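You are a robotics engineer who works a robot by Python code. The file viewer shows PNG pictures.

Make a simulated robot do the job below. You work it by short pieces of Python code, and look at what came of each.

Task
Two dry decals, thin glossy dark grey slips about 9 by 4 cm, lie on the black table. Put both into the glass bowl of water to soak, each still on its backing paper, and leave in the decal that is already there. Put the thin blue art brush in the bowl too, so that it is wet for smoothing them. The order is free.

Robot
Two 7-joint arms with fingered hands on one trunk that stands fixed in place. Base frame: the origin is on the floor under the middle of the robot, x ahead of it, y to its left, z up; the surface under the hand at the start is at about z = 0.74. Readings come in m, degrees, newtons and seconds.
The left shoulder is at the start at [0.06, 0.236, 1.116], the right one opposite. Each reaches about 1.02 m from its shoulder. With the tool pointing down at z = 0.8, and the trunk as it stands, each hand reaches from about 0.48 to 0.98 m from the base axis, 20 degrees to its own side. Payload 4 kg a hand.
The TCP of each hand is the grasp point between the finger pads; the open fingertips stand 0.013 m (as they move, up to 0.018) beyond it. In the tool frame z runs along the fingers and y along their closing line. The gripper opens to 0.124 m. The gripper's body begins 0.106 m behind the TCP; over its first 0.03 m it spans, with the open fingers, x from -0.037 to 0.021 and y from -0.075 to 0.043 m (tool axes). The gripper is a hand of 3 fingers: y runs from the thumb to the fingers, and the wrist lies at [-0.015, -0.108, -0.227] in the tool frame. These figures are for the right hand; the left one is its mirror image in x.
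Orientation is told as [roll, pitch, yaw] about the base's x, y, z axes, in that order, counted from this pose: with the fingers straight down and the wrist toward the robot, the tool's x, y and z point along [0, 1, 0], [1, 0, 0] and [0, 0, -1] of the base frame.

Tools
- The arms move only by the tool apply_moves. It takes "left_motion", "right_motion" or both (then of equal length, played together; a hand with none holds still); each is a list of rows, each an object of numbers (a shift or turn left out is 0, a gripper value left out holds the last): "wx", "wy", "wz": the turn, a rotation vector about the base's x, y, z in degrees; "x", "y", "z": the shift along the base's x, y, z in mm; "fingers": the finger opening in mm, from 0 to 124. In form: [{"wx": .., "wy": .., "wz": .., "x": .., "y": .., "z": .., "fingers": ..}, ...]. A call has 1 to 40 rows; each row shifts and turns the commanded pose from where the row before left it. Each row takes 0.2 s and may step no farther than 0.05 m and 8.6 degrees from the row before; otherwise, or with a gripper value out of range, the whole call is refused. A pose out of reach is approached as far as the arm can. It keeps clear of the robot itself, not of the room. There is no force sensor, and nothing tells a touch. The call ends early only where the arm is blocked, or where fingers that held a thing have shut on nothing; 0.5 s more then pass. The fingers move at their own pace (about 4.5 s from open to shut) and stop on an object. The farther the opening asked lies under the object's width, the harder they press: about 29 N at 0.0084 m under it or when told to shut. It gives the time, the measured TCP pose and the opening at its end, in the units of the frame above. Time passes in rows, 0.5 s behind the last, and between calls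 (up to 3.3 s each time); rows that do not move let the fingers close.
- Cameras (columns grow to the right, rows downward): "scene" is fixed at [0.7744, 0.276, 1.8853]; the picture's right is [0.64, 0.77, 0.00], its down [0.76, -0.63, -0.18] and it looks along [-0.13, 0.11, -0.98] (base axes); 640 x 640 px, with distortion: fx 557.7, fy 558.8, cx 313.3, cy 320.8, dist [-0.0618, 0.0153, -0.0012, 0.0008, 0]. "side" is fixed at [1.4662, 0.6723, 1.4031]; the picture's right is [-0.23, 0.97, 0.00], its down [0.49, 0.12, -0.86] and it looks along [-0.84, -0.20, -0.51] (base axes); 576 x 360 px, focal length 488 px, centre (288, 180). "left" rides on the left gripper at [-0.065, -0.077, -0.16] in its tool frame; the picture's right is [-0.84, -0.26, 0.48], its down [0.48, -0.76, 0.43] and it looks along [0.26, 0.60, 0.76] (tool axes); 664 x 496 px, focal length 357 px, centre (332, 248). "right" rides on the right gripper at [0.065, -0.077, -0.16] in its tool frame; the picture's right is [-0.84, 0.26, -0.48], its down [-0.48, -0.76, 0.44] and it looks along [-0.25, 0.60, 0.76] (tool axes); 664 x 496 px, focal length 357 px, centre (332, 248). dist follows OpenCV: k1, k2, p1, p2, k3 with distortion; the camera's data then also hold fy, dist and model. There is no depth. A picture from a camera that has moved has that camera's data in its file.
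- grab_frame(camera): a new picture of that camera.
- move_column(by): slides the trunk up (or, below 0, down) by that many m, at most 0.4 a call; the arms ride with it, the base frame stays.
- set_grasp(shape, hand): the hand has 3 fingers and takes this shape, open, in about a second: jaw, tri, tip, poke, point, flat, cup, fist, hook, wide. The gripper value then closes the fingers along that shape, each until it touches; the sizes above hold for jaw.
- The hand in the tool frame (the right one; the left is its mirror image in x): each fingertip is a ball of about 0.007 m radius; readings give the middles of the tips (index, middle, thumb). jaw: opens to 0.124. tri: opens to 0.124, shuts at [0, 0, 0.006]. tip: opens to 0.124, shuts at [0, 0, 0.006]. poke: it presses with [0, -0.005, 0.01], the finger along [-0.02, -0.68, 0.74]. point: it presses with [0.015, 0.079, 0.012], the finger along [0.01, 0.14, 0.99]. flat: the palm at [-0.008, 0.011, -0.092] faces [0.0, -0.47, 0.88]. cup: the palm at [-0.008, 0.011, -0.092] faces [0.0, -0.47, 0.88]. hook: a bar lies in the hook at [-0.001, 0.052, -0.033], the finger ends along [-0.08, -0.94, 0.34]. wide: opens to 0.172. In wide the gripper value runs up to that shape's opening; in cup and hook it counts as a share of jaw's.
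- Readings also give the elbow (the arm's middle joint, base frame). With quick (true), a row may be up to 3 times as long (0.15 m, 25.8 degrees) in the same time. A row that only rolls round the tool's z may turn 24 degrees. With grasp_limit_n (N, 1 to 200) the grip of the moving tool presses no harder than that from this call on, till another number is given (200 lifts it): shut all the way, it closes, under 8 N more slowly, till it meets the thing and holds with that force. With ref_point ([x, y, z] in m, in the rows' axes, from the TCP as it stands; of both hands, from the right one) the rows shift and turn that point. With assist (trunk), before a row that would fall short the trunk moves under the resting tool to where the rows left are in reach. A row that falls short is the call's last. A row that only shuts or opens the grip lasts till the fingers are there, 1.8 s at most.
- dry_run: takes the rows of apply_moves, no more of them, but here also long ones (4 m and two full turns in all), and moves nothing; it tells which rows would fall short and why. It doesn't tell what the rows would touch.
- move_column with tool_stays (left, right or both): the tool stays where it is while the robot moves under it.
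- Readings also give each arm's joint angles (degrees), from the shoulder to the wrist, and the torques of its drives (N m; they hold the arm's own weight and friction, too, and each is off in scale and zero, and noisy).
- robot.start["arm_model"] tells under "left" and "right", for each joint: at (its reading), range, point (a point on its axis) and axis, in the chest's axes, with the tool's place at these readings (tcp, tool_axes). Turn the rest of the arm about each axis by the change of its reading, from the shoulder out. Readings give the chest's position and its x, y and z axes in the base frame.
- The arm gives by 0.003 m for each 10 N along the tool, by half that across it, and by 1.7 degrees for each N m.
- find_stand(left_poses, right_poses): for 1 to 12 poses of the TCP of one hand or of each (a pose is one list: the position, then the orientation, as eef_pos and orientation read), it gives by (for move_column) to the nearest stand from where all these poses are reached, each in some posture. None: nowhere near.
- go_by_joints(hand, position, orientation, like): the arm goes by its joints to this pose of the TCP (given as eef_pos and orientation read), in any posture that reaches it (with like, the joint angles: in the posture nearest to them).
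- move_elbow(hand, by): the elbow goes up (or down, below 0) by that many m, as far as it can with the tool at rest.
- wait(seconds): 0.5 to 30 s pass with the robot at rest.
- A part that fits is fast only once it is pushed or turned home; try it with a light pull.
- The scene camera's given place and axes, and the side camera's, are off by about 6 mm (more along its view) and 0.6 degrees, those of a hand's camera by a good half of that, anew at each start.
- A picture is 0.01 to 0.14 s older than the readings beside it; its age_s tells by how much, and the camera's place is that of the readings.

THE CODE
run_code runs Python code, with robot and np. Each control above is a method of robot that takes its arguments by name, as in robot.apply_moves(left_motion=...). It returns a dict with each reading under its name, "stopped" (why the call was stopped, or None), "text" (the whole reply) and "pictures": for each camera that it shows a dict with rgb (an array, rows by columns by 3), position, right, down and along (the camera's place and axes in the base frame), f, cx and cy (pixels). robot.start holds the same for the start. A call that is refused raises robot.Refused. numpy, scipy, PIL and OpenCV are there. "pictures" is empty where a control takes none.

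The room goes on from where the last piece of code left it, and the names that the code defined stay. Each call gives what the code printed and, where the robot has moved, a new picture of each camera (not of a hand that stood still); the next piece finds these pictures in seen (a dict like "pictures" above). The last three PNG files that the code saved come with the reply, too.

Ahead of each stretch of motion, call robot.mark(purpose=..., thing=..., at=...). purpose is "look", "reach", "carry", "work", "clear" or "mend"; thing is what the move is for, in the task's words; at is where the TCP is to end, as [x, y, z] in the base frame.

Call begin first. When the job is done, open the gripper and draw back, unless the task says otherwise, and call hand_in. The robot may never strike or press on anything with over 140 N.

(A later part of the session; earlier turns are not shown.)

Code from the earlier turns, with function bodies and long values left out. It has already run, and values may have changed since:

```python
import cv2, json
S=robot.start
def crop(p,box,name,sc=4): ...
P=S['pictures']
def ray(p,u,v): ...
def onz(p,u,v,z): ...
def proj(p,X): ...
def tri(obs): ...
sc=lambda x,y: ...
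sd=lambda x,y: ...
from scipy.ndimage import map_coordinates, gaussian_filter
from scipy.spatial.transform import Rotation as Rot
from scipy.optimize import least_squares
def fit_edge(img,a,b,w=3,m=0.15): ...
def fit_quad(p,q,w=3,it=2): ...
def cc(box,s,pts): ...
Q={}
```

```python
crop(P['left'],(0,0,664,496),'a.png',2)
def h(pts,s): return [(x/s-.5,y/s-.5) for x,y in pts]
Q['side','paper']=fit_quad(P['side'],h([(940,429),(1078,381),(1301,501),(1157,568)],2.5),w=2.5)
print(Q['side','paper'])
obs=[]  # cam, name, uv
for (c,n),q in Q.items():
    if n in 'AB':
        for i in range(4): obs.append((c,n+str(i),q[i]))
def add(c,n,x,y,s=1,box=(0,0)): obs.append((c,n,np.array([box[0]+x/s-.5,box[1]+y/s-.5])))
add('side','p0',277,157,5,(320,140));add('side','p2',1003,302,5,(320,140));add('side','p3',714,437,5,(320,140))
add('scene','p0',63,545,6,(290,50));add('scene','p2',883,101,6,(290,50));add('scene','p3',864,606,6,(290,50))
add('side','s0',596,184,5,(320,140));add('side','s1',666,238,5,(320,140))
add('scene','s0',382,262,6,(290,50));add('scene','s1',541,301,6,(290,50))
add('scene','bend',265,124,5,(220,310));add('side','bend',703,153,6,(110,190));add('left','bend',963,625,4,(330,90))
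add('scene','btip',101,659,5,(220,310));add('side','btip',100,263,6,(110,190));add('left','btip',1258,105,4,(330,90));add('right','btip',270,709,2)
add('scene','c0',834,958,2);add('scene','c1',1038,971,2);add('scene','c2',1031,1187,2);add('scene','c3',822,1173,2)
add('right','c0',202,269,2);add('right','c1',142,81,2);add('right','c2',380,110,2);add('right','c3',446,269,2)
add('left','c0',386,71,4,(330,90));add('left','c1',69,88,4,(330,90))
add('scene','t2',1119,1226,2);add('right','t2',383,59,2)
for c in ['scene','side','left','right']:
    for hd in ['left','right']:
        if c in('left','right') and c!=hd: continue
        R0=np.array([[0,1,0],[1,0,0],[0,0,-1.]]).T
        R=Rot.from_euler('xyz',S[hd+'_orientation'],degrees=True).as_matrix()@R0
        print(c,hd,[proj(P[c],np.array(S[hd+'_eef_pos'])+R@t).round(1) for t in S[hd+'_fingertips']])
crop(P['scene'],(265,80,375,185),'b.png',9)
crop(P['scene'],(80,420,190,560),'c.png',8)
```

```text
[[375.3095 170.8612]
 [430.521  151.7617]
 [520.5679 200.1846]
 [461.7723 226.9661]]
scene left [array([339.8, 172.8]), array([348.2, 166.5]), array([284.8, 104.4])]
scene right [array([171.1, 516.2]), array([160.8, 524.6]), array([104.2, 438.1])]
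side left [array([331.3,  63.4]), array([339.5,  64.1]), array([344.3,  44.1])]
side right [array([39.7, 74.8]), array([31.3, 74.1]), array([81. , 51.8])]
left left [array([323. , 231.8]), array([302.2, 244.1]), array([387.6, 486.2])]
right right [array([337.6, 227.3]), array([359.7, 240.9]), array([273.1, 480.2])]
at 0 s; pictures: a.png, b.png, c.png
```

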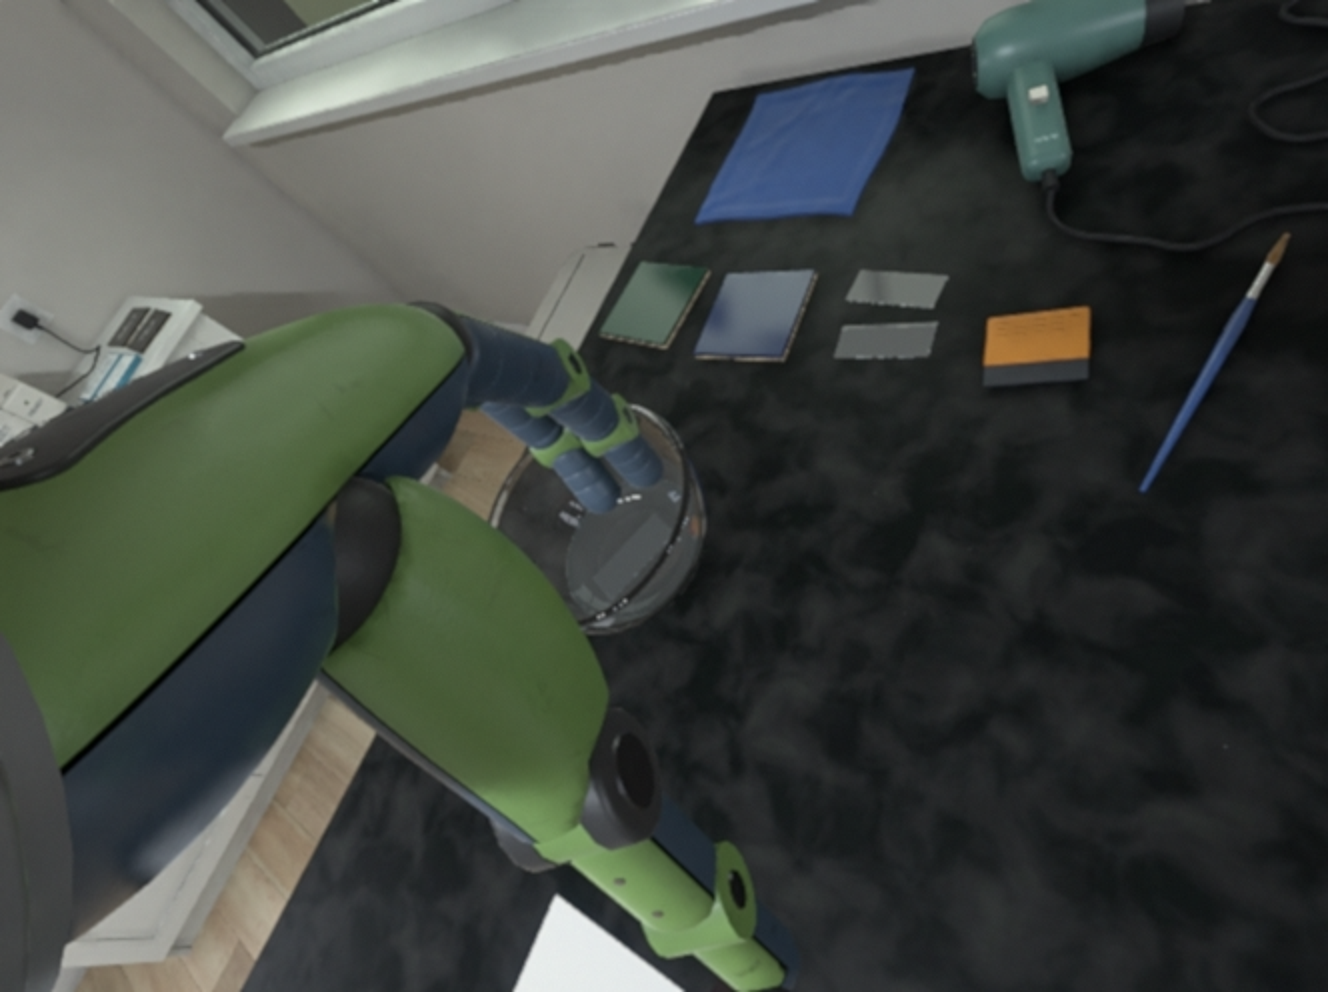

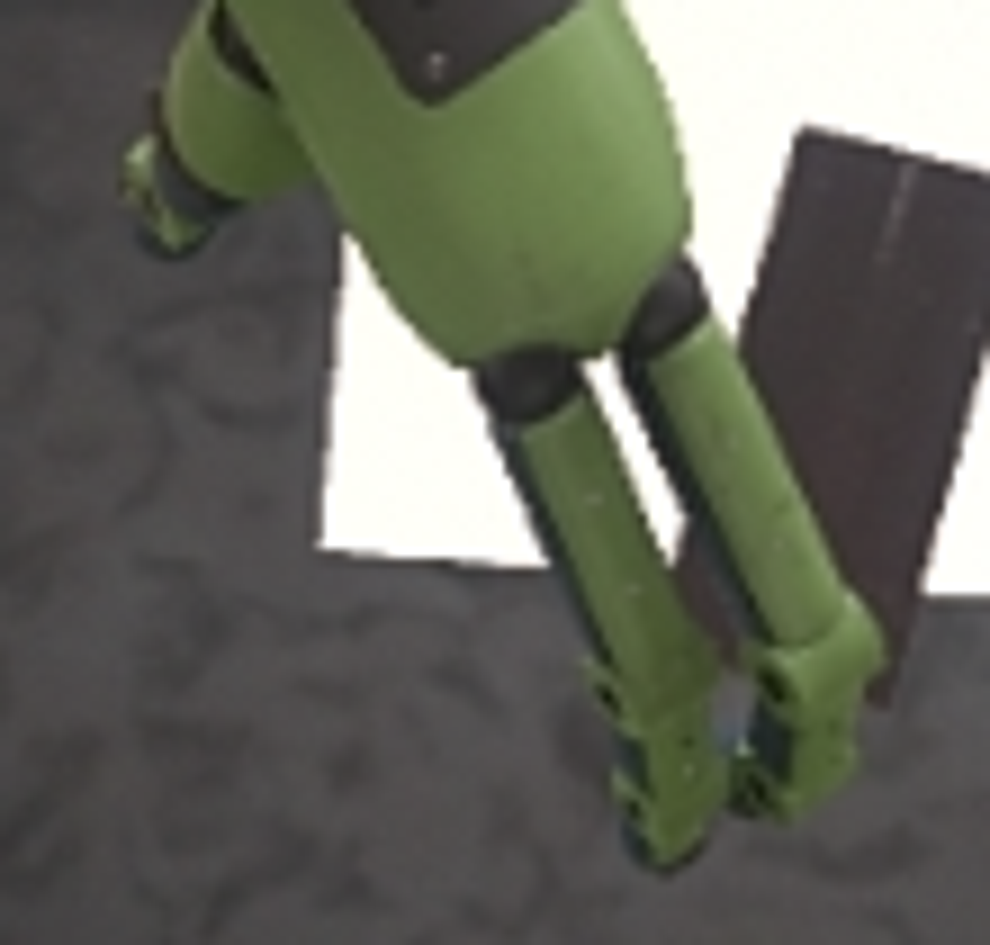

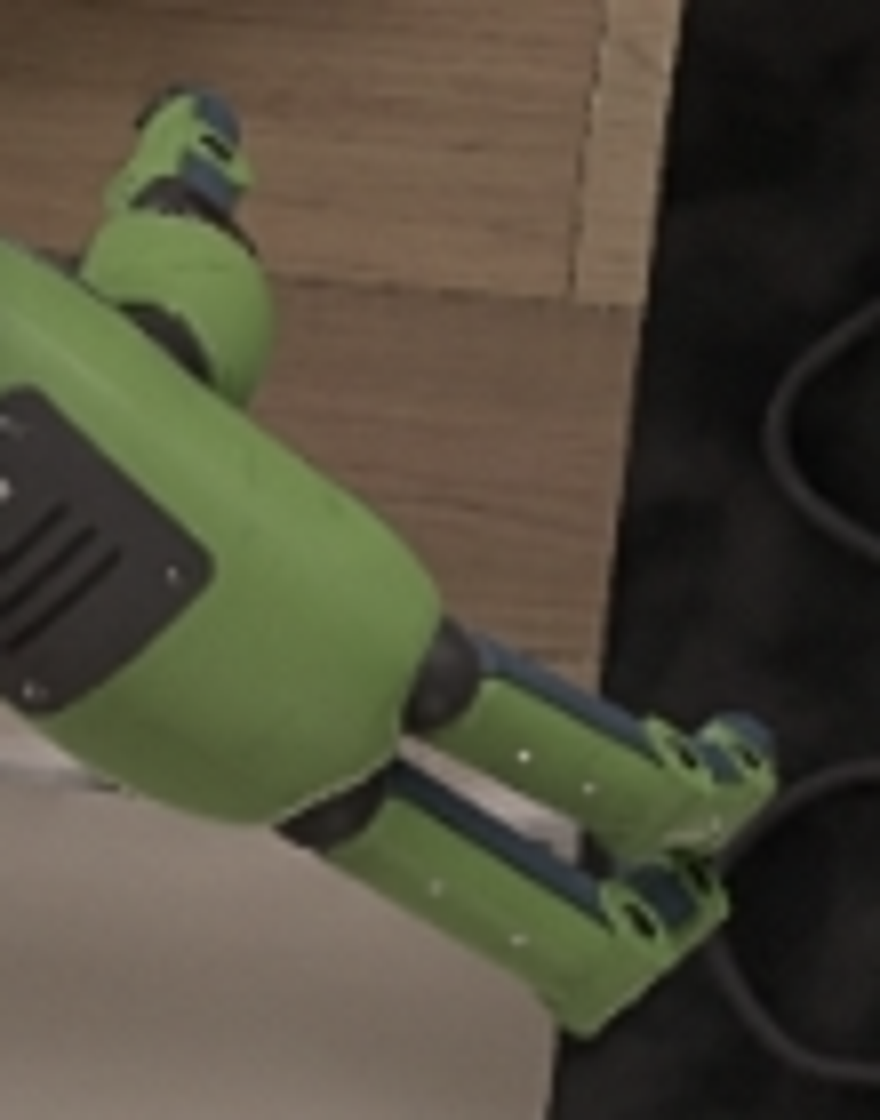

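```python
R0=np.array([[0,1,0],[1,0,0],[0,0,-1.]]).T
def Rof(o): return Rot.from_euler('xyz',o,degrees=True).as_matrix()@R0
def tips(s,hd='left'): return np.array(s[hd+'_eef_pos'])+np.array(s[hd+'_fingertips'])@Rof(s[hd+'_orientation']).T
add('left','c2',757,95,2);add('left','c3',915,69,2);add('left','t2',712,93,2);add('left','p0',556,894,2)
known={}
for hd in ['left','right']:
    for i,t in enumerate(tips(S,hd)): known[hd[0]+'f%d'%i]=t
add('scene','lf0',665,830,9,(265,80));add('scene','lf2',172,222,9,(265,80))
add('scene','rf0',738,748,8,(80,420));add('scene','rf2',197,127,8,(80,420))
add('side','lf0',824,150,2.5);add('side','lf1',845,152,2.5);add('side','rf0',93,172,2.5);add('side','rf2',197,112,2.5)
add('left','lf0',642,467,2);add('left','lf1',599,492,2);add('right','rf0',678,456,2);add('right','rf1',722,482,2)
flat=['A0','A1','A2','A3','B0','B1','B2','B3','p0','p2','p3','t2']
def adj(p,d):
    q=dict(p); M=np.array([p['right'],p['down'],p['along']]).T
    M2=M@Rot.from_rotvec(d[3:]).as_matrix()
    q['position']=np.array(p['position'])+M@d[:3]; q['right'],q['down'],q['along']=M2.T
    return q
cams=['scene','side','left','right']
names=sorted({n for c,n,u in obs if n not in known})
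X0=np.array([tri([(P[c],*u) for c,m,u in obs if m==n])[0] for n in names])
def res(x):
    D={c:x[6*i:6*i+6] for i,c in enumerate(cams)}; zt=x[24]; X=dict(zip(names,x[25:].reshape(-1,3))); X.update(known)
    C={c:adj(P[c],D[c]) for c in cams}; r=[]
    for c,n,u in obs:
        s=0.5 if n not in known else (1.5 if c in('left','right') else 0.8)
        r+=list((proj(C[c],X[n])-u)/s)
    for c in cams:
        k=1 if c in('scene','side') else .55
        r+=list(D[c][:3]/(np.array([.004,.004,.007])*k))+list(D[c][3:]/(np.radians(.4)*k))
    r+=[(X[n][2]-zt)/0.0003 for n in flat]
    return np.array(r)
sol=least_squares(res,np.r_[np.zeros(24),0.74,X0.ravel()],loss='soft_l1')
D={c:sol.x[6*i:6*i+6] for i,c in enumerate(cams)}; C={c:adj(P[c],D[c]) for c in cams}
cov=np.linalg.inv(sol.jac.T@sol.jac)
print('zt',sol.x[24],np.sqrt(cov[24,24]),np.std(sol.fun))
for c in cams: print(c,D[c][:3],np.degrees(D[c][3:]))
XX=dict(zip(names,sol.x[25:].reshape(-1,3)))
for n in names: print(n,XX[n])
# bowl rim (middle of the rim bead)
rs=cc((400,195),6,[(420,118),(540,142),(665,220),(740,350),(758,440),(742,555),(660,665),(560,722),(440,742),(320,715),(200,635),(135,520),(120,420),(150,275),(270,157)])
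rd=cc((320,140),5,[(70,520),(110,435),(180,397),(315,378),(470,410),(600,490),(657,590),(610,695),(520,735),(420,748),(300,735),(170,675),(95,600)])
def rb(x):
    r=[]
    for c,pts in(('scene',rs),('side',rd)):
        for u in pts: r.append(np.linalg.norm(onz(C[c],*u,x[2])[:2]-x[:2])-x[3])
    return r
b=least_squares(rb,[.73,.68,.83,.1]);print('rim',b.x,np.std(b.fun))
ws=cc((400,195),6,[(360,286),(500,335),(580,480),(545,615),(380,700),(160,480),(215,350)])
wd=cc((320,140),5,[(300,591),(220,603),(470,650),(522,710)])
def rw(x):
    return [np.linalg.norm(onz(C[c],*u,x[2])[:2]-x[:2])-x[3] for c,pts in(('scene',ws),('side',wd)) for u in pts]
w=least_squares(rw,[.73,.68,.77,.07]);print('water',w.x,np.std(w.fun))
zt=sol.x[24]
img=gaussian_filter(P['scene']['rgb'].astype(float),(.7,.7,0))
for a,bb in [((212,70),(192,220)),((170,400),(158,490))]:
    o,d=fit_edge(img,a,bb); print('edge',onz(C['scene'],*o,zt))
img=gaussian_filter(P['side']['rgb'].astype(float),(.7,.7,0))
for a,bb in [((10,228),(135,194)),((260,160),(385,126))]:
    o,d=fit_edge(img,a,bb); print('edge',onz(C['side'],*o,zt))
```

```text
zt 0.7406229418928038 0.0015254580426573398 20.530811672243924
scene [-0.0012  0.0035 -0.0043] [0.0406 0.1782 0.1874]
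side [ 0.0007 -0.0009 -0.0025] [-0.5866  0.2936 -0.4108]
left [ 0.0026 -0.0002 -0.0061] [ 0.102  -0.1247 -0.1174]
right [-0.0006  0.0002  0.0042] [ 0.1227  0.0717 -0.0999]
A0 [0.7865 0.382  0.7406]
A1 [0.8424 0.4512 0.7406]
A2 [0.872  0.4282 0.7406]
A3 [0.8155 0.3581 0.7407]
B0 [0.8328 0.354  0.7406]
B1 [0.9004 0.4131 0.7406]
B2 [0.9246 0.3851 0.7407]
B3 [0.8568 0.3259 0.7406]
bend [0.5887 0.3231 0.7427]
btip [0.7153 0.1342 0.7483]
c0 [0.9982 0.36   0.7443]
c1 [1.143  0.5071 0.7445]
c2 [1.2881 0.3608 0.749 ]
c3 [1.1451 0.2141 0.7456]
p0 [0.4363 0.6587 0.7408]
p2 [0.3475 1.0082 0.7406]
p3 [0.4988 0.8599 0.7406]
s0 [0.2762 0.8142 0.7395]
s1 [0.3285 0.848  0.7423]
t2 [1.3765 0.4027 0.7406]
rim [0.751  0.7014 0.8449 0.1044] 0.0012426747141664055
water [0.751  0.7018 0.7607 0.0739] 0.001009634192727652
edge [0.1492 0.4755 0.7406]
edge [0.6192 0.0072 0.7406]
edge [ 0.6603 -0.0324  0.7406]
edge [0.1539 0.4758 0.7406]
at 0 s; pictures: none, as the robot has not moved
```

```python
XA=dict(XX);XA.update(known)
bad=[(c,n) for c,n,u in obs if np.linalg.norm(proj(C[c],XA[n])-u)>4]
print(bad,[(c,n,(proj(C[c],XA[n])-u).round(1)) for c,n,u in obs if np.linalg.norm(proj(C[c],XA[n])-u)>1])
print(proj(C['left'],XX['p0']),proj(C['left'],XX['p3']))
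```

```text
[('side', 'p0'), ('scene', 'p0'), ('left', 'p0')] [('side', 'p0', array([ 0.8, 29.2])), ('scene', 'p0', array([47.2, 43.9])), ('side', 'btip', array([-1. , -0.1])), ('left', 'p0', array([120.3,   0.5])), ('side', 'rf2', array([0.3, 1.1]))]
[397.7892 446.9871] [274.9988 447.0278]
at 0 s; pictures: none, as the robot has not moved
```

```python
obs=[(c,'p3' if (c,n)==('left','p0') else n,u) for c,n,u in obs]
X0=np.array([tri([(P[c],*u) for c,m,u in obs if m==n])[0] for n in names])
sol=least_squares(res,np.r_[np.zeros(24),0.74,X0.ravel()],loss='soft_l1')
D={c:sol.x[6*i:6*i+6] for i,c in enumerate(cams)}; C={c:adj(P[c],D[c]) for c in cams}
cov=np.linalg.inv(sol.jac.T@sol.jac); zt=sol.x[24]
print('zt',sol.x[24],np.sqrt(cov[24,24]),np.std(sol.fun))
for c in cams: print(c,D[c][:3],np.degrees(D[c][3:]))
XX=dict(zip(names,sol.x[25:].reshape(-1,3)))
for n in names[:10]: print(n,XX[n])
b=least_squares(rb,[.73,.68,.83,.1]);print('rim',b.x,np.std(b.fun))
w=least_squares(rw,[.73,.68,.77,.07]);print('water',w.x,np.std(w.fun))
E=[]
for c,segs in (('scene',[((212,70),(192,220)),((170,400),(158,490))]),('side',[((10,228),(135,194)),((260,160),(385,126))])):
    img=gaussian_filter(P[c]['rgb'].astype(float),(.7,.7,0))
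    for a,bb in segs:
        o,d=fit_edge(img,a,bb); E.append(onz(C[c],*o,zt))
E=np.array(E); u,s,vt=np.linalg.svd(E-E.mean(0)); N=vt[1]*np.sign(vt[1][0]); print(N,E@N,np.degrees(np.arctan2(N[1],N[0])))
cA=np.mean([XX['A%d'%i] for i in range(4)],0); cB=np.mean([XX['B%d'%i] for i in range(4)],0)
def ang(v): return np.degrees(np.arctan2(v[1],v[0]))
aA=ang(XX['A1']+XX['A2']-XX['A0']-XX['A3']); aB=ang(XX['B1']+XX['B2']-XX['B0']-XX['B3'])
print(cA,aA,cB,aB,ang(XX['btip']-XX['bend']))
for nm,ps in [('A',[*cA[:2],.754,0,0,aA]),('B',[*cB[:2],.754,0,0,aB]),('Aw',[*cA[:2],.754,0,0,aA-90]),('bowl',[.751,.70,.80,0,0,40]),('bowlhi',[.751,.70,.92,0,0,40]),('brush',[.64,.24,.754,0,0,34])]:
    print(nm,robot.find_stand(left_poses=[list(map(float,ps))])['text'])
```

```text
zt 0.7396764958986207 0.0014818479290543607 0.5218717657900022
scene [ 0.0005  0.0036 -0.0038] [0.0688 0.0481 0.1579]
side [ 0.0021  0.0005 -0.0016] [-0.5117  0.2119 -0.4421]
left [ 0.0024 -0.0006 -0.0075] [ 0.0168 -0.1563  0.0799]
right [-0.0006  0.0001  0.0034] [ 0.0455  0.0712 -0.1842]
A0 [0.7856 0.382  0.7396]
A1 [0.8415 0.4512 0.7397]
A2 [0.8712 0.4282 0.7397]
A3 [0.8147 0.3581 0.7397]
B0 [0.8319 0.3541 0.7397]
B1 [0.8995 0.4132 0.7396]
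B2 [0.9237 0.3851 0.7397]
B3 [0.8559 0.3259 0.7397]
bend [0.5876 0.3232 0.7418]
btip [0.7143 0.1339 0.7469]
rim [0.7498 0.7013 0.8441 0.1044] 0.0011820641329583067
water [0.7497 0.7015 0.7599 0.0739] 0.0009312257164114762
[0.706  0.7083 0.    ] [0.4404 0.4411 0.4418 0.4426] 45.093347889207045
[0.8282 0.4049 0.7397] 51.110785637782335 [0.8778 0.3696 0.7397] 41.17270892077363 -56.2080941852827
A by: -0.1
B by: -0.1
Aw by: None
bowl by: 0.0
bowlhi by: 0.0
brush by: 0.0
at 0 s; pictures: scene, side
```

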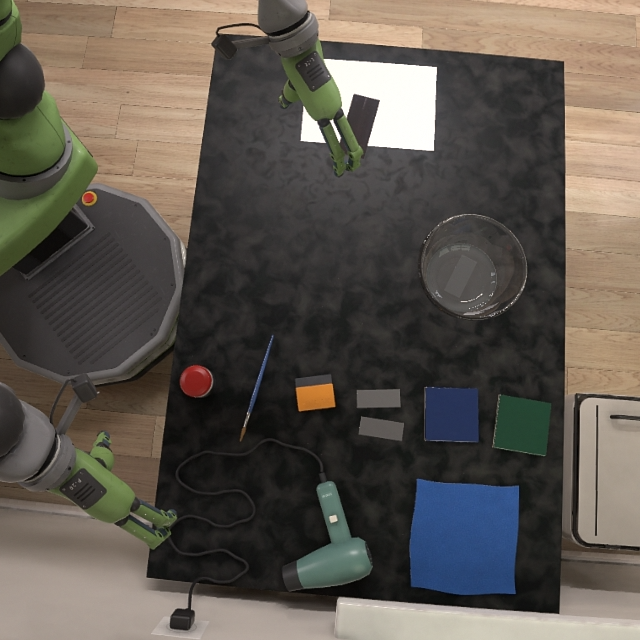

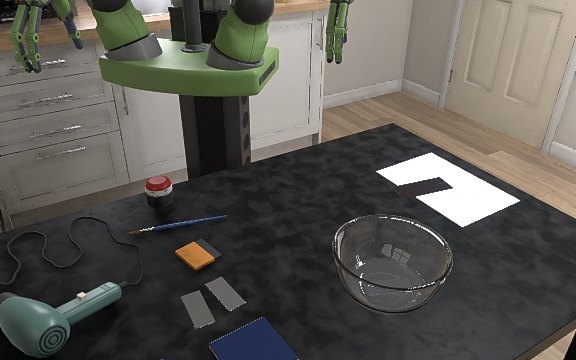

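```python
T=np.array([-N[1],N[0],0]); dE=0.4415
def eul(R): return Rot.from_matrix(R@R0.T).as_euler('xyz',degrees=True)
def pose(p,R): return [float(v) for v in list(p)+list(eul(R))]
def Ryp(yaw,pitch=0,roll=0): return Rof([roll,pitch,yaw])
print(Ryp(0,-60))
for t in [0.0,0.1,0.2,0.3]:
  for yaw in [0,20,45,70]:
    out=[]
    for pit in [-50,-65,-80]:
        p=N*(dE-.02)+T*t+[0,0,zt]
        out.append(robot.find_stand(left_poses=[pose(p,Ryp(yaw,pit))]).get('by'))
    Rf=Ryp(yaw,-85)@Rot.from_euler('z',180,degrees=True).as_matrix()
    out.append(robot.find_stand(left_poses=[pose(p,Rf)]).get('by'))
    print(t,p,yaw,out)
```

```text
[[ 0.     0.5    0.866]
 [ 1.     0.     0.   ]
 [ 0.     0.866 -0.5  ]]
0.0 [0.2976 0.2985 0.7397] 0 [0.0, 0.0, 0.0, 0.1]
0.0 [0.2976 0.2985 0.7397] 20 [0.0, 0.0, 0.0, 0.1]
0.0 [0.2976 0.2985 0.7397] 45 [0.0, 0.0, 0.0, 0.1]
0.0 [0.2976 0.2985 0.7397] 70 [0.0, 0.0, 0.0, 0.0]
0.1 [0.2267 0.3691 0.7397] 0 [0.0, 0.0, 0.0, 0.1]
0.1 [0.2267 0.3691 0.7397] 20 [0.0, 0.0, 0.0, 0.1]
0.1 [0.2267 0.3691 0.7397] 45 [0.0, 0.0, 0.0, 0.1]
0.1 [0.2267 0.3691 0.7397] 70 [0.1, 0.0, 0.0, 0.1]
0.2 [0.1559 0.4397 0.7397] 0 [0.0, 0.0, 0.0, 0.0]
0.2 [0.1559 0.4397 0.7397] 20 [0.0, 0.0, 0.0, 0.1]
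0.2 [0.1559 0.4397 0.7397] 45 [0.0, 0.0, 0.0, 0.1]
0.2 [0.1559 0.4397 0.7397] 70 [0.1, 0.0, -0.1, 0.1]
0.3 [0.0851 0.5103 0.7397] 0 [0.0, 0.0, 0.0, 0.0]
0.3 [0.0851 0.5103 0.7397] 20 [0.0, 0.0, 0.0, 0.0]
0.3 [0.0851 0.5103 0.7397] 45 [0.0, 0.0, -0.2, 0.0]
0.3 [0.0851 0.5103 0.7397] 70 [0.0, None, None, 0.1]
at 0 s; pictures: scene, side
```

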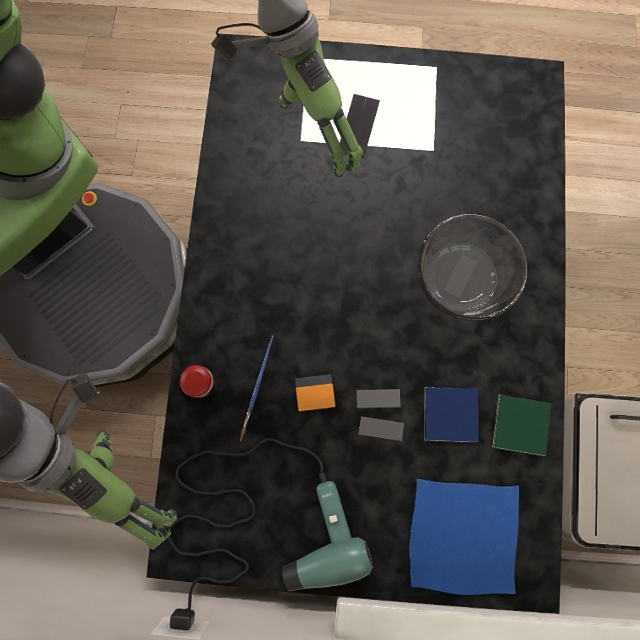

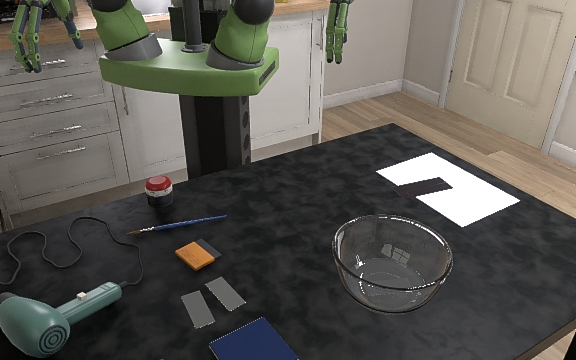

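```python
AM=S['arm_model']['left']
def fk(q,chest):
    R=np.eye(3);t=np.zeros(3);pts=[];axs=[]
    for i in range(7):
        p=R@np.array(AM['point'][i])+t; a=R@np.array(AM['axis'][i]); pts.append(p);axs.append(a)
        Ri=Rot.from_rotvec(a/np.linalg.norm(a)*np.radians(q[i]-AM['at'][i])).as_matrix()
        R=Ri@R; t=Ri@(t-p)+p
    return R@AM['tcp']+t+chest, R@np.array(AM['tool_axes']).T, np.array(pts)+chest, np.array(axs)
lo,hi=np.array(AM['range']).T
def ik(p,R,q0,chest,w=2e-5):
    def f(q):
        a,b,_,_=fk(q,chest); return np.r_[a-p,0.2*Rot.from_matrix(b@R.T).as_rotvec(),w*(q-q0)]
    s=least_squares(f,np.clip(q0,lo+.1,hi-.1),bounds=(lo,hi)); return s.x,np.linalg.norm(s.fun[:6])
ch=np.array(S['chest position']); q0=np.array(S['left_joint angles'])
for dz in [0,-.05,-.1,-.15,-.2]:
    for nm,p,R in [('A',[*cA[:2],.756],Ryp(aA)),('B',[*cB[:2],.756],Ryp(aB)),('bowl',[.75,.70,.8],Ryp(40))]:
        q,e=ik(np.array(p),R,q0,ch+[0,0,dz]); print(dz,nm,q.round(0),round(e,4))
from scipy.spatial.transform import Slerp
from scipy.interpolate import PchipInterpolator
cmd={'p':np.array(S['left_eef_pos']),'R':Rof(S['left_orientation']),'f':124.}
def rows_from(poses,fs=None):
    p,R=cmd['p'],cmd['R'];rows=[]
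    for i,(p2,R2) in enumerate(poses):
        d=(np.array(p2)-p)*1000; w=np.degrees(Rot.from_matrix(R2@R.T).as_rotvec())
        r=dict(x=float(d[0]),y=float(d[1]),z=float(d[2]),wx=float(w[0]),wy=float(w[1]),wz=float(w[2]))
        if fs is not None and fs[i] is not None: r['fingers']=float(fs[i])
        rows.append(r);p,R=np.array(p2),R2
    return rows
def path(wps,step=0.035,turn=6.5,n=None,ease=True):
    ps=np.array([cmd['p']]+[w[0] for w in wps]);Rs=Rot.from_matrix([cmd['R']]+[w[1] for w in wps])
    c=[max(np.linalg.norm(ps[i+1]-ps[i])/step,np.degrees((Rs[i+1]*Rs[i].inv()).magnitude())/turn,1e-3) for i in range(len(wps))]
    s=np.r_[0,np.cumsum(c)]; fp=PchipInterpolator(s,ps); fr=Slerp(s,Rs)
    if n is None: n=int(np.ceil(s[-1]))+(2 if ease and s[-1]>1 else 0)
    v=np.ones(n)
    if ease and n>=4: v[0]=v[-1]=.35; v[1]=v[-2]=.7
    u=np.minimum(np.cumsum(v)/v.sum()*s[-1],s[-1])
    return [(fp(x),fr(x).as_matrix()) for x in u]
LOG=[]
def show(r):
    print('stop',r['stopped'],'t',r['clock'],'pos',r['left_eef_pos'],'err',((np.array(r['left_eef_pos'])-cmd['p'])*1000).round(1),'ori',r['left_orientation'],'open',r['left_opening'])
    print('  tips',r['left_fingertips'],'tip z',tips(r)[:,2].round(4)); print('  q',r['left_joint angles'],'tau',r['left_joint torques'],'chest',r['chest position'])
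def go(poses,fs=None,**k):
    global last
    if fs is not None and np.isscalar(fs): fs=[fs]*len(poses)
    r=robot.apply_moves(left_motion=rows_from(poses,fs),**k)
    cmd['p'],cmd['R']=np.array(poses[-1][0]),poses[-1][1]
    last=r; LOG.append((cmd['p'].copy(),r)); show(r)
    if r['stopped']: print(r['text'])
    return r
def dry(poses): return robot.dry_run(left_motion=rows_from(poses))['text']
def mark(pu,th,at): robot.mark(purpose=pu,thing=th,at=[float(v) for v in at])
```

```text
0 A [ 18.  70.  14.  59.  91. -47. -85.] 0.0
0 B [  17.   78.   23.   44.   91.  -47. -103.] 0.0001
0 bowl [ 21.  65. -35.  51.  20.  21.  -5.] 0.0
-0.05 A [ 17.  65.  15.  62.  94. -49. -88.] 0.0
-0.05 B [  17.   73.   23.   48.   93.  -49. -104.] 0.0001
-0.05 bowl [ 19.  60. -35.  53.  18.  23.  -3.] 0.0
-0.1 A [ 17.  60.  16.  64.  97. -51. -91.] 0.0
-0.1 B [  16.   68.   24.   50.   96.  -52. -107.] 0.0001
-0.1 bowl [ 18.  56. -35.  53.  15.  27.  -1.] 0.0
-0.15 A [ 16.  57.  18.  64.  99. -54. -95.] 0.0
-0.15 B [  15.   65.   26.   50.   98.  -55. -110.] 0.0001
-0.15 bowl [ 17.  53. -35.  52.  12.  31.   0.] 0.0
-0.2 A [ 16.  53.  20.  63. 102. -58. -99.] 0.0
-0.2 B [  15.   62.   28.   49.  100.  -58. -113.] 0.0001
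-0.2 bowl [ 16.  50. -34.  50.   8.  36.   2.] 0.0
at 0 s; pictures: none, as the robot has not moved
```

```python
for c,a in((cA,aA),(cB,aB)):
    pp=path([(np.r_[c[:2],.80],Ryp(a)),(np.r_[c[:2],.752],Ryp(a))]); print(len(pp),dry(pp))
pp=path([(np.r_[cA[:2],.80],Ryp(aA)),(np.r_[cA[:2],.752],Ryp(aA)),(np.r_[.8,.45,.92],Ryp(aA)),(np.r_[.75,.7,.92],Ryp(aA)),(np.r_[.75,.7,.80],Ryp(aA))],step=.045,ease=False); print(len(pp),dry(pp))
```

```text
18 every row is in reach
left fingertips at the last pose, as now bent (base frame): [[0.877, 0.452, 0.749], [0.864, 0.462, 0.749], [0.784, 0.349, 0.751]]
20 every row is in reach
left fingertips at the last pose, as now bent (base frame): [[0.934, 0.407, 0.748], [0.923, 0.42, 0.748], [0.825, 0.322, 0.751]]
25 every row is in reach
left fingertips at the last pose, as now bent (base frame): [[0.799, 0.747, 0.796], [0.786, 0.757, 0.796], [0.706, 0.644, 0.799]]
at 0 s; pictures: scene, side
```

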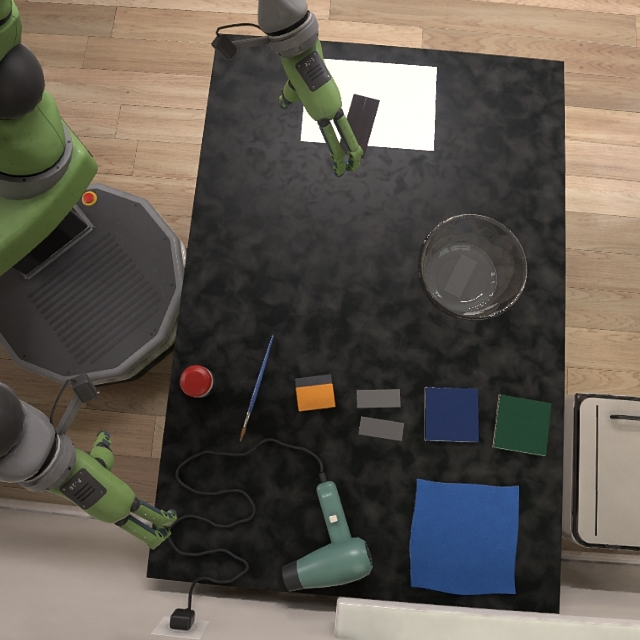

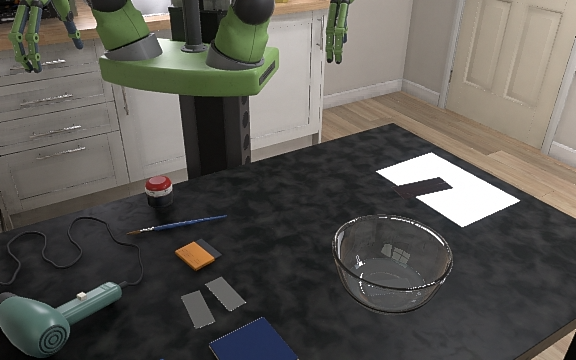

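```python
mark('reach','first dry decal',[*cA[:2],.757])
r=go(path([(np.r_[cA[:2]-[.02,0],.82],Ryp(aA)),(np.r_[cA[:2],.772],Ryp(aA))]),50)
```

```text
stop None t 4.9 pos [0.8281, 0.4034, 0.7722] err [-0.1 -1.5  0.2] ori [-0.1, -0.1, 50.9] open 0.0491
  tips [[-0.008, 0.0324, 0.0051], [0.009, 0.0325, 0.0048], [-0.0002, -0.0318, 0.0074]] tip z [0.7672 0.7674 0.7647]
  q [-3.6, 69.9, -28.8, 61.5, -42.8, 28.3, 80.9] tau [-12.05, -27.99, -2.01, -7.0, -0.3, -0.01, 0.12] chest [0.0028, 0.001, 1.1149]
at 5 s; pictures: scene, left, side
```

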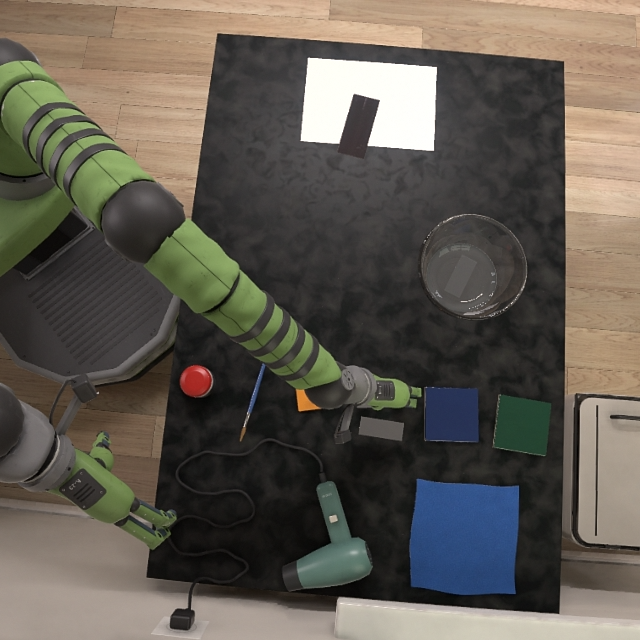

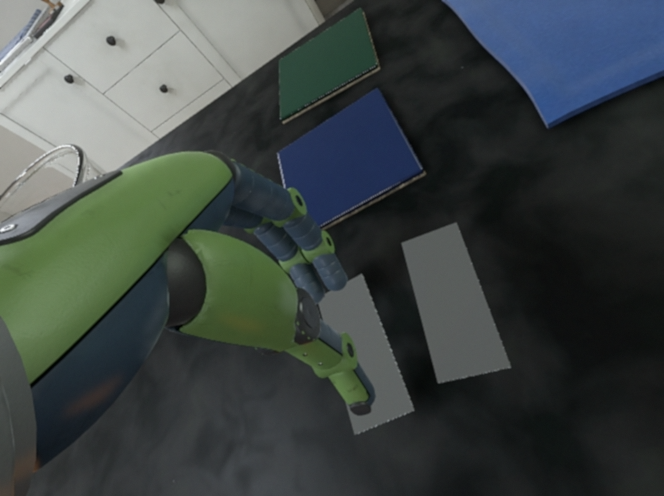

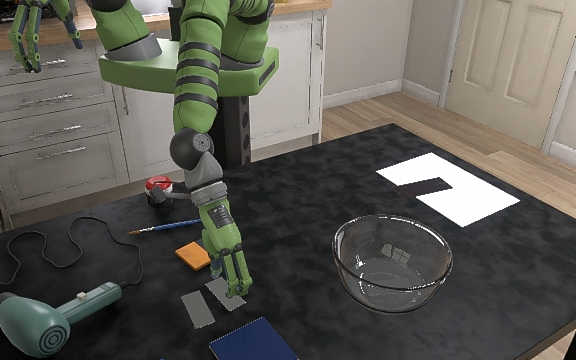

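```python
P1=seen['left']; r1=r
crop(P1,(290,200,530,450),'a.png',4)
qB=fit_quad(P1,[(437,383),(402,243),(457,222),(511,367)])
img=gaussian_filter(P1['rgb'].astype(float),(.7,.7,0))
def isect(l1,l2):
    (a,u),(b,v)=l1,l2; s=np.linalg.solve(np.array([u,-v]).T,b-a); return a+u*s[0]
lr=fit_edge(img,(362,275),(414,410)); lb=fit_edge(img,(356,434),(414,410))
obs2=[('left1','B%d'%i,qB[i]) for i in range(4)]+[('left1','A3',isect(lr,lb)),('left1','A0',np.array([355.5,434])),('left1','A2',np.array([361.5,274])),('left1','c0',np.array([548.5,126]))]
PP=dict(P);PP['left1']=P1
def res2(x):
    D={c:x[6*i:6*i+6] for i,c in enumerate(cams)}; X=dict(zip(names,x[25:].reshape(-1,3)))
    c1=adj(P1,D['left'])
    return np.r_[res(x),np.ravel([(proj(c1,X[n])-u)/.7 for c,n,u in obs2])]
sol=least_squares(res2,sol.x,loss='soft_l1')
D={c:sol.x[6*i:6*i+6] for i,c in enumerate(cams)}; C={c:adj(P[c],D[c]) for c in cams}
cov=np.linalg.inv(sol.jac.T@sol.jac); zt=sol.x[24]
print('zt',sol.x[24],np.sqrt(cov[24,24]),np.std(sol.fun),sol.fun[-16:])
for c in cams: print(c,D[c][:3],np.degrees(D[c][3:]))
XX=dict(zip(names,sol.x[25:].reshape(-1,3)))
cA=np.mean([XX['A%d'%i] for i in range(4)],0); cB=np.mean([XX['B%d'%i] for i in range(4)],0)
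aA=ang(XX['A1']+XX['A2']-XX['A0']-XX['A3']); aB=ang(XX['B1']+XX['B2']-XX['B0']-XX['B3'])
print(cA,aA,cB,aB)
c1=adj(P1,D['left']);print([proj(c1,t) for t in tips(r)])
X=np.array([onz(c1,*u,zt) for u in qB]);print(np.linalg.norm(X-np.roll(X,-1,0),axis=1))
```

```text
zt 0.7393987289404553 0.0011555356440167827 0.5676622397238309 [-0.024  -0.0947  0.0113 -0.0255  0.189   0.0694  0.2212  0.2214  0.2807
 -0.1312 -0.7477 -0.0409  0.2598 -1.1453 -0.4947  0.1055]
scene [ 0.0021  0.0042 -0.0028] [ 0.1058 -0.0836  0.2179]
side [ 0.0019  0.0007 -0.0005] [-0.4819  0.1957 -0.3944]
left [ 0.002  -0.0012 -0.007 ] [-0.0329 -0.0149  0.1087]
right [-0.0007 -0.0001  0.0033] [-0.0655  0.0967 -0.2444]
[0.827  0.4039 0.7394] 51.42801090719421 [0.8768 0.3687 0.7394] 41.15387991569541
[array([335.7407, 278.2704]), array([312.0548, 290.7726]), array([358.2736, 390.9705])]
[0.0897 0.0369 0.0897 0.0369]
at 5 s; pictures: a.png
```

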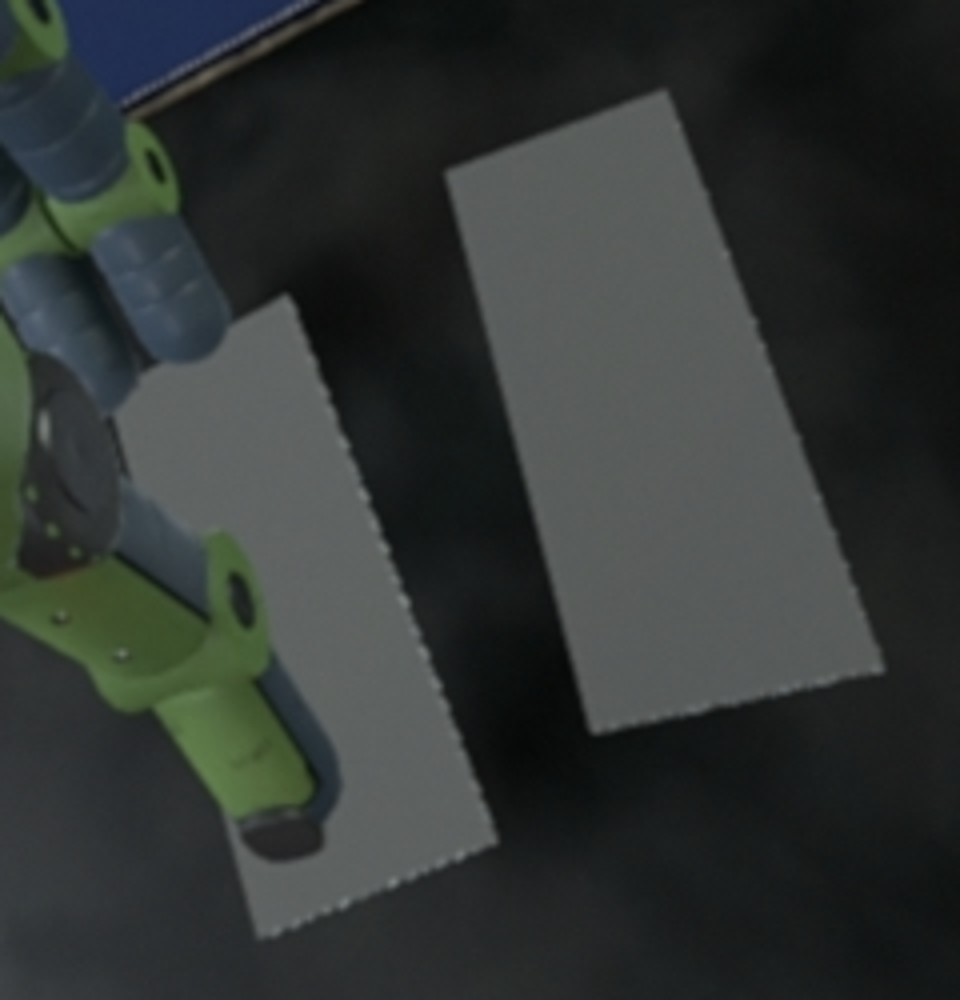

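```python
RA=Ryp(aA,2.3); pA=np.r_[cA[:2]+[0,.001],.7525]
r=go([(np.r_[pA[:2],z],RA) for z in (.764,.758,.7545,.7525)])
crop(seen['left'],(290,200,530,450),'a.png',4)
```

```text
stop None t 6.0 pos [0.8268, 0.4039, 0.7547] err [-0.2 -1.   2.2] ori [0.0, 2.1, 51.6] open 0.0491
  tips [[-0.008, 0.0324, 0.0051], [0.009, 0.0325, 0.0048], [-0.0002, -0.0318, 0.0074]] tip z [0.7484 0.7487 0.7485]
  q [-0.9, 71.4, -26.1, 58.4, -41.2, 30.2, 78.1] tau [-11.41, -27.23, -1.5, -7.5, -0.22, -0.2, 0.15] chest [0.0028, 0.0011, 1.1149]
at 6 s; pictures: scene, left, side, a.png
```

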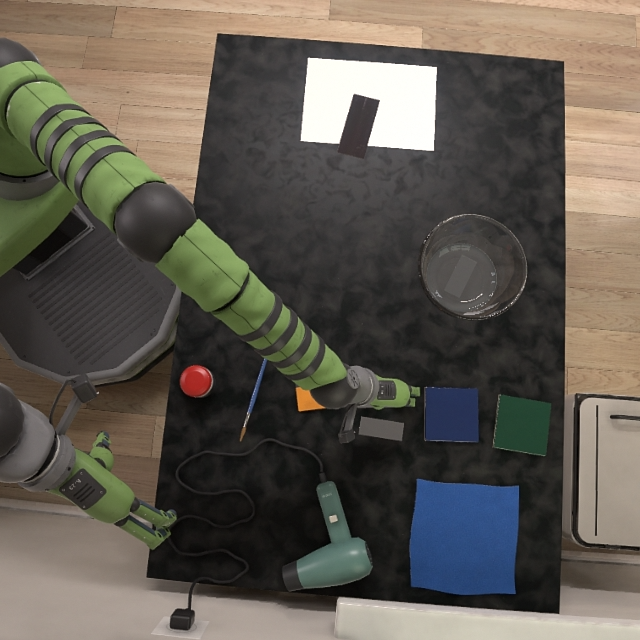

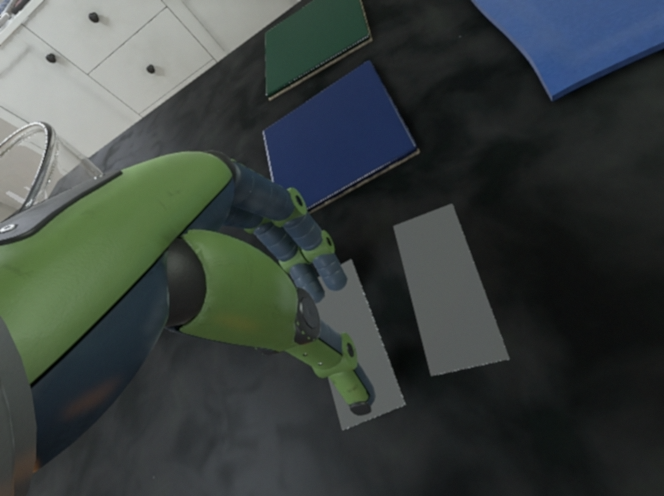

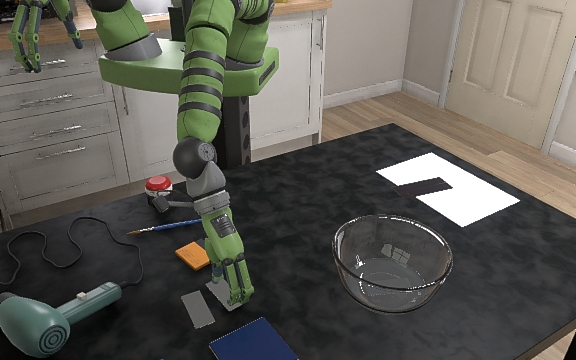

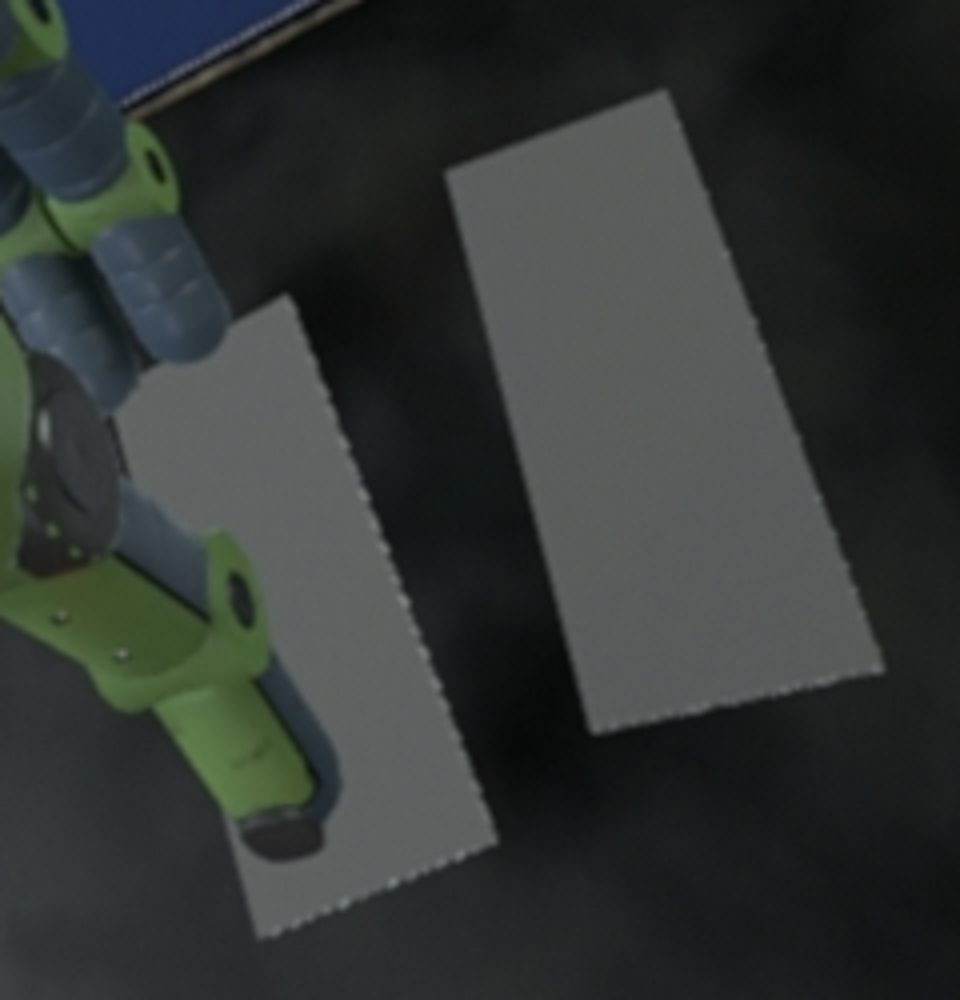

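```python
g=robot.grab_frame(camera='left'); print(g.keys())
if 'left_eef_pos' in g: show(g)
print(seen['left']['position'],r['pictures'].keys(), r['pictures']['left']['position'] if 'left' in r['pictures'] else None)
crop(g['pictures']['left'],(270,220,470,450),'a.png',5)
```

```text
dict_keys(['stopped', 'text', 'taken', 'pictures'])
[0.8351 0.3076 0.9185] dict_keys([]) None
at 6 s; pictures: a.png
```

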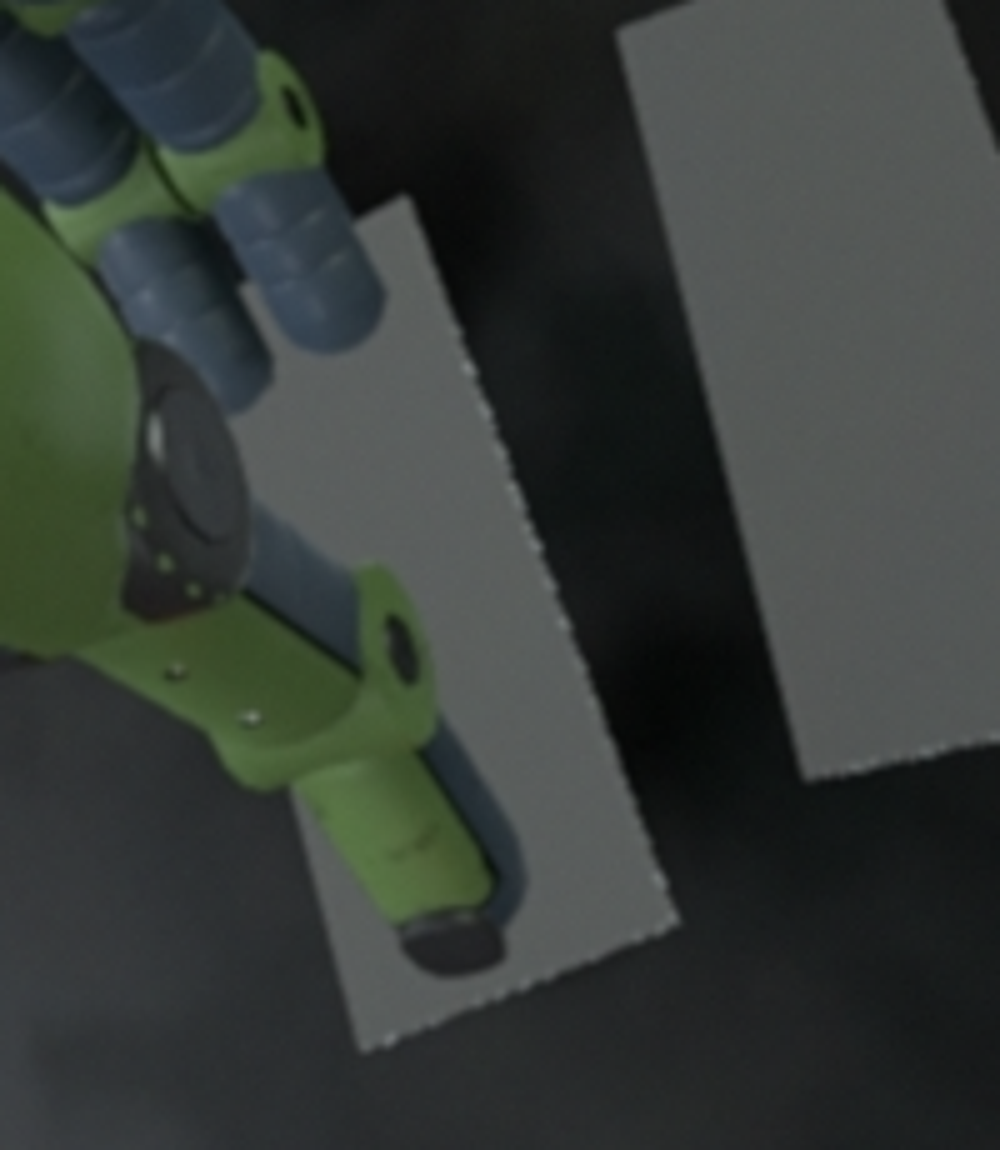

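```python
def look(box=(270,220,470,450),s=5,name='a.png',cam='left'):
    g=robot.grab_frame(camera=cam)['pictures'][cam]; crop(g,box,name,s); return g
r=go([(np.r_[pA[:2],z],RA) for z in (.7505,.7505)])
g=look()
```

```text
stop None t 7.0 pos [0.8267, 0.4028, 0.754] err [-0.3 -2.1  3.5] ori [0.0, 2.0, 51.7] open 0.0497
  tips [[-0.0076, 0.0308, 0.0053], [0.009, 0.0325, 0.0048], [0.0, -0.0331, 0.0073]] tip z [0.7476 0.7481 0.7479]
  q [-1.0, 71.6, -26.3, 58.3, -41.2, 29.9, 78.4] tau [-11.41, -24.1, -0.89, -5.25, -0.07, -0.12, 0.1] chest [0.0024, 0.0009, 1.1149]
at 7 s; pictures: scene, side, a.png
```

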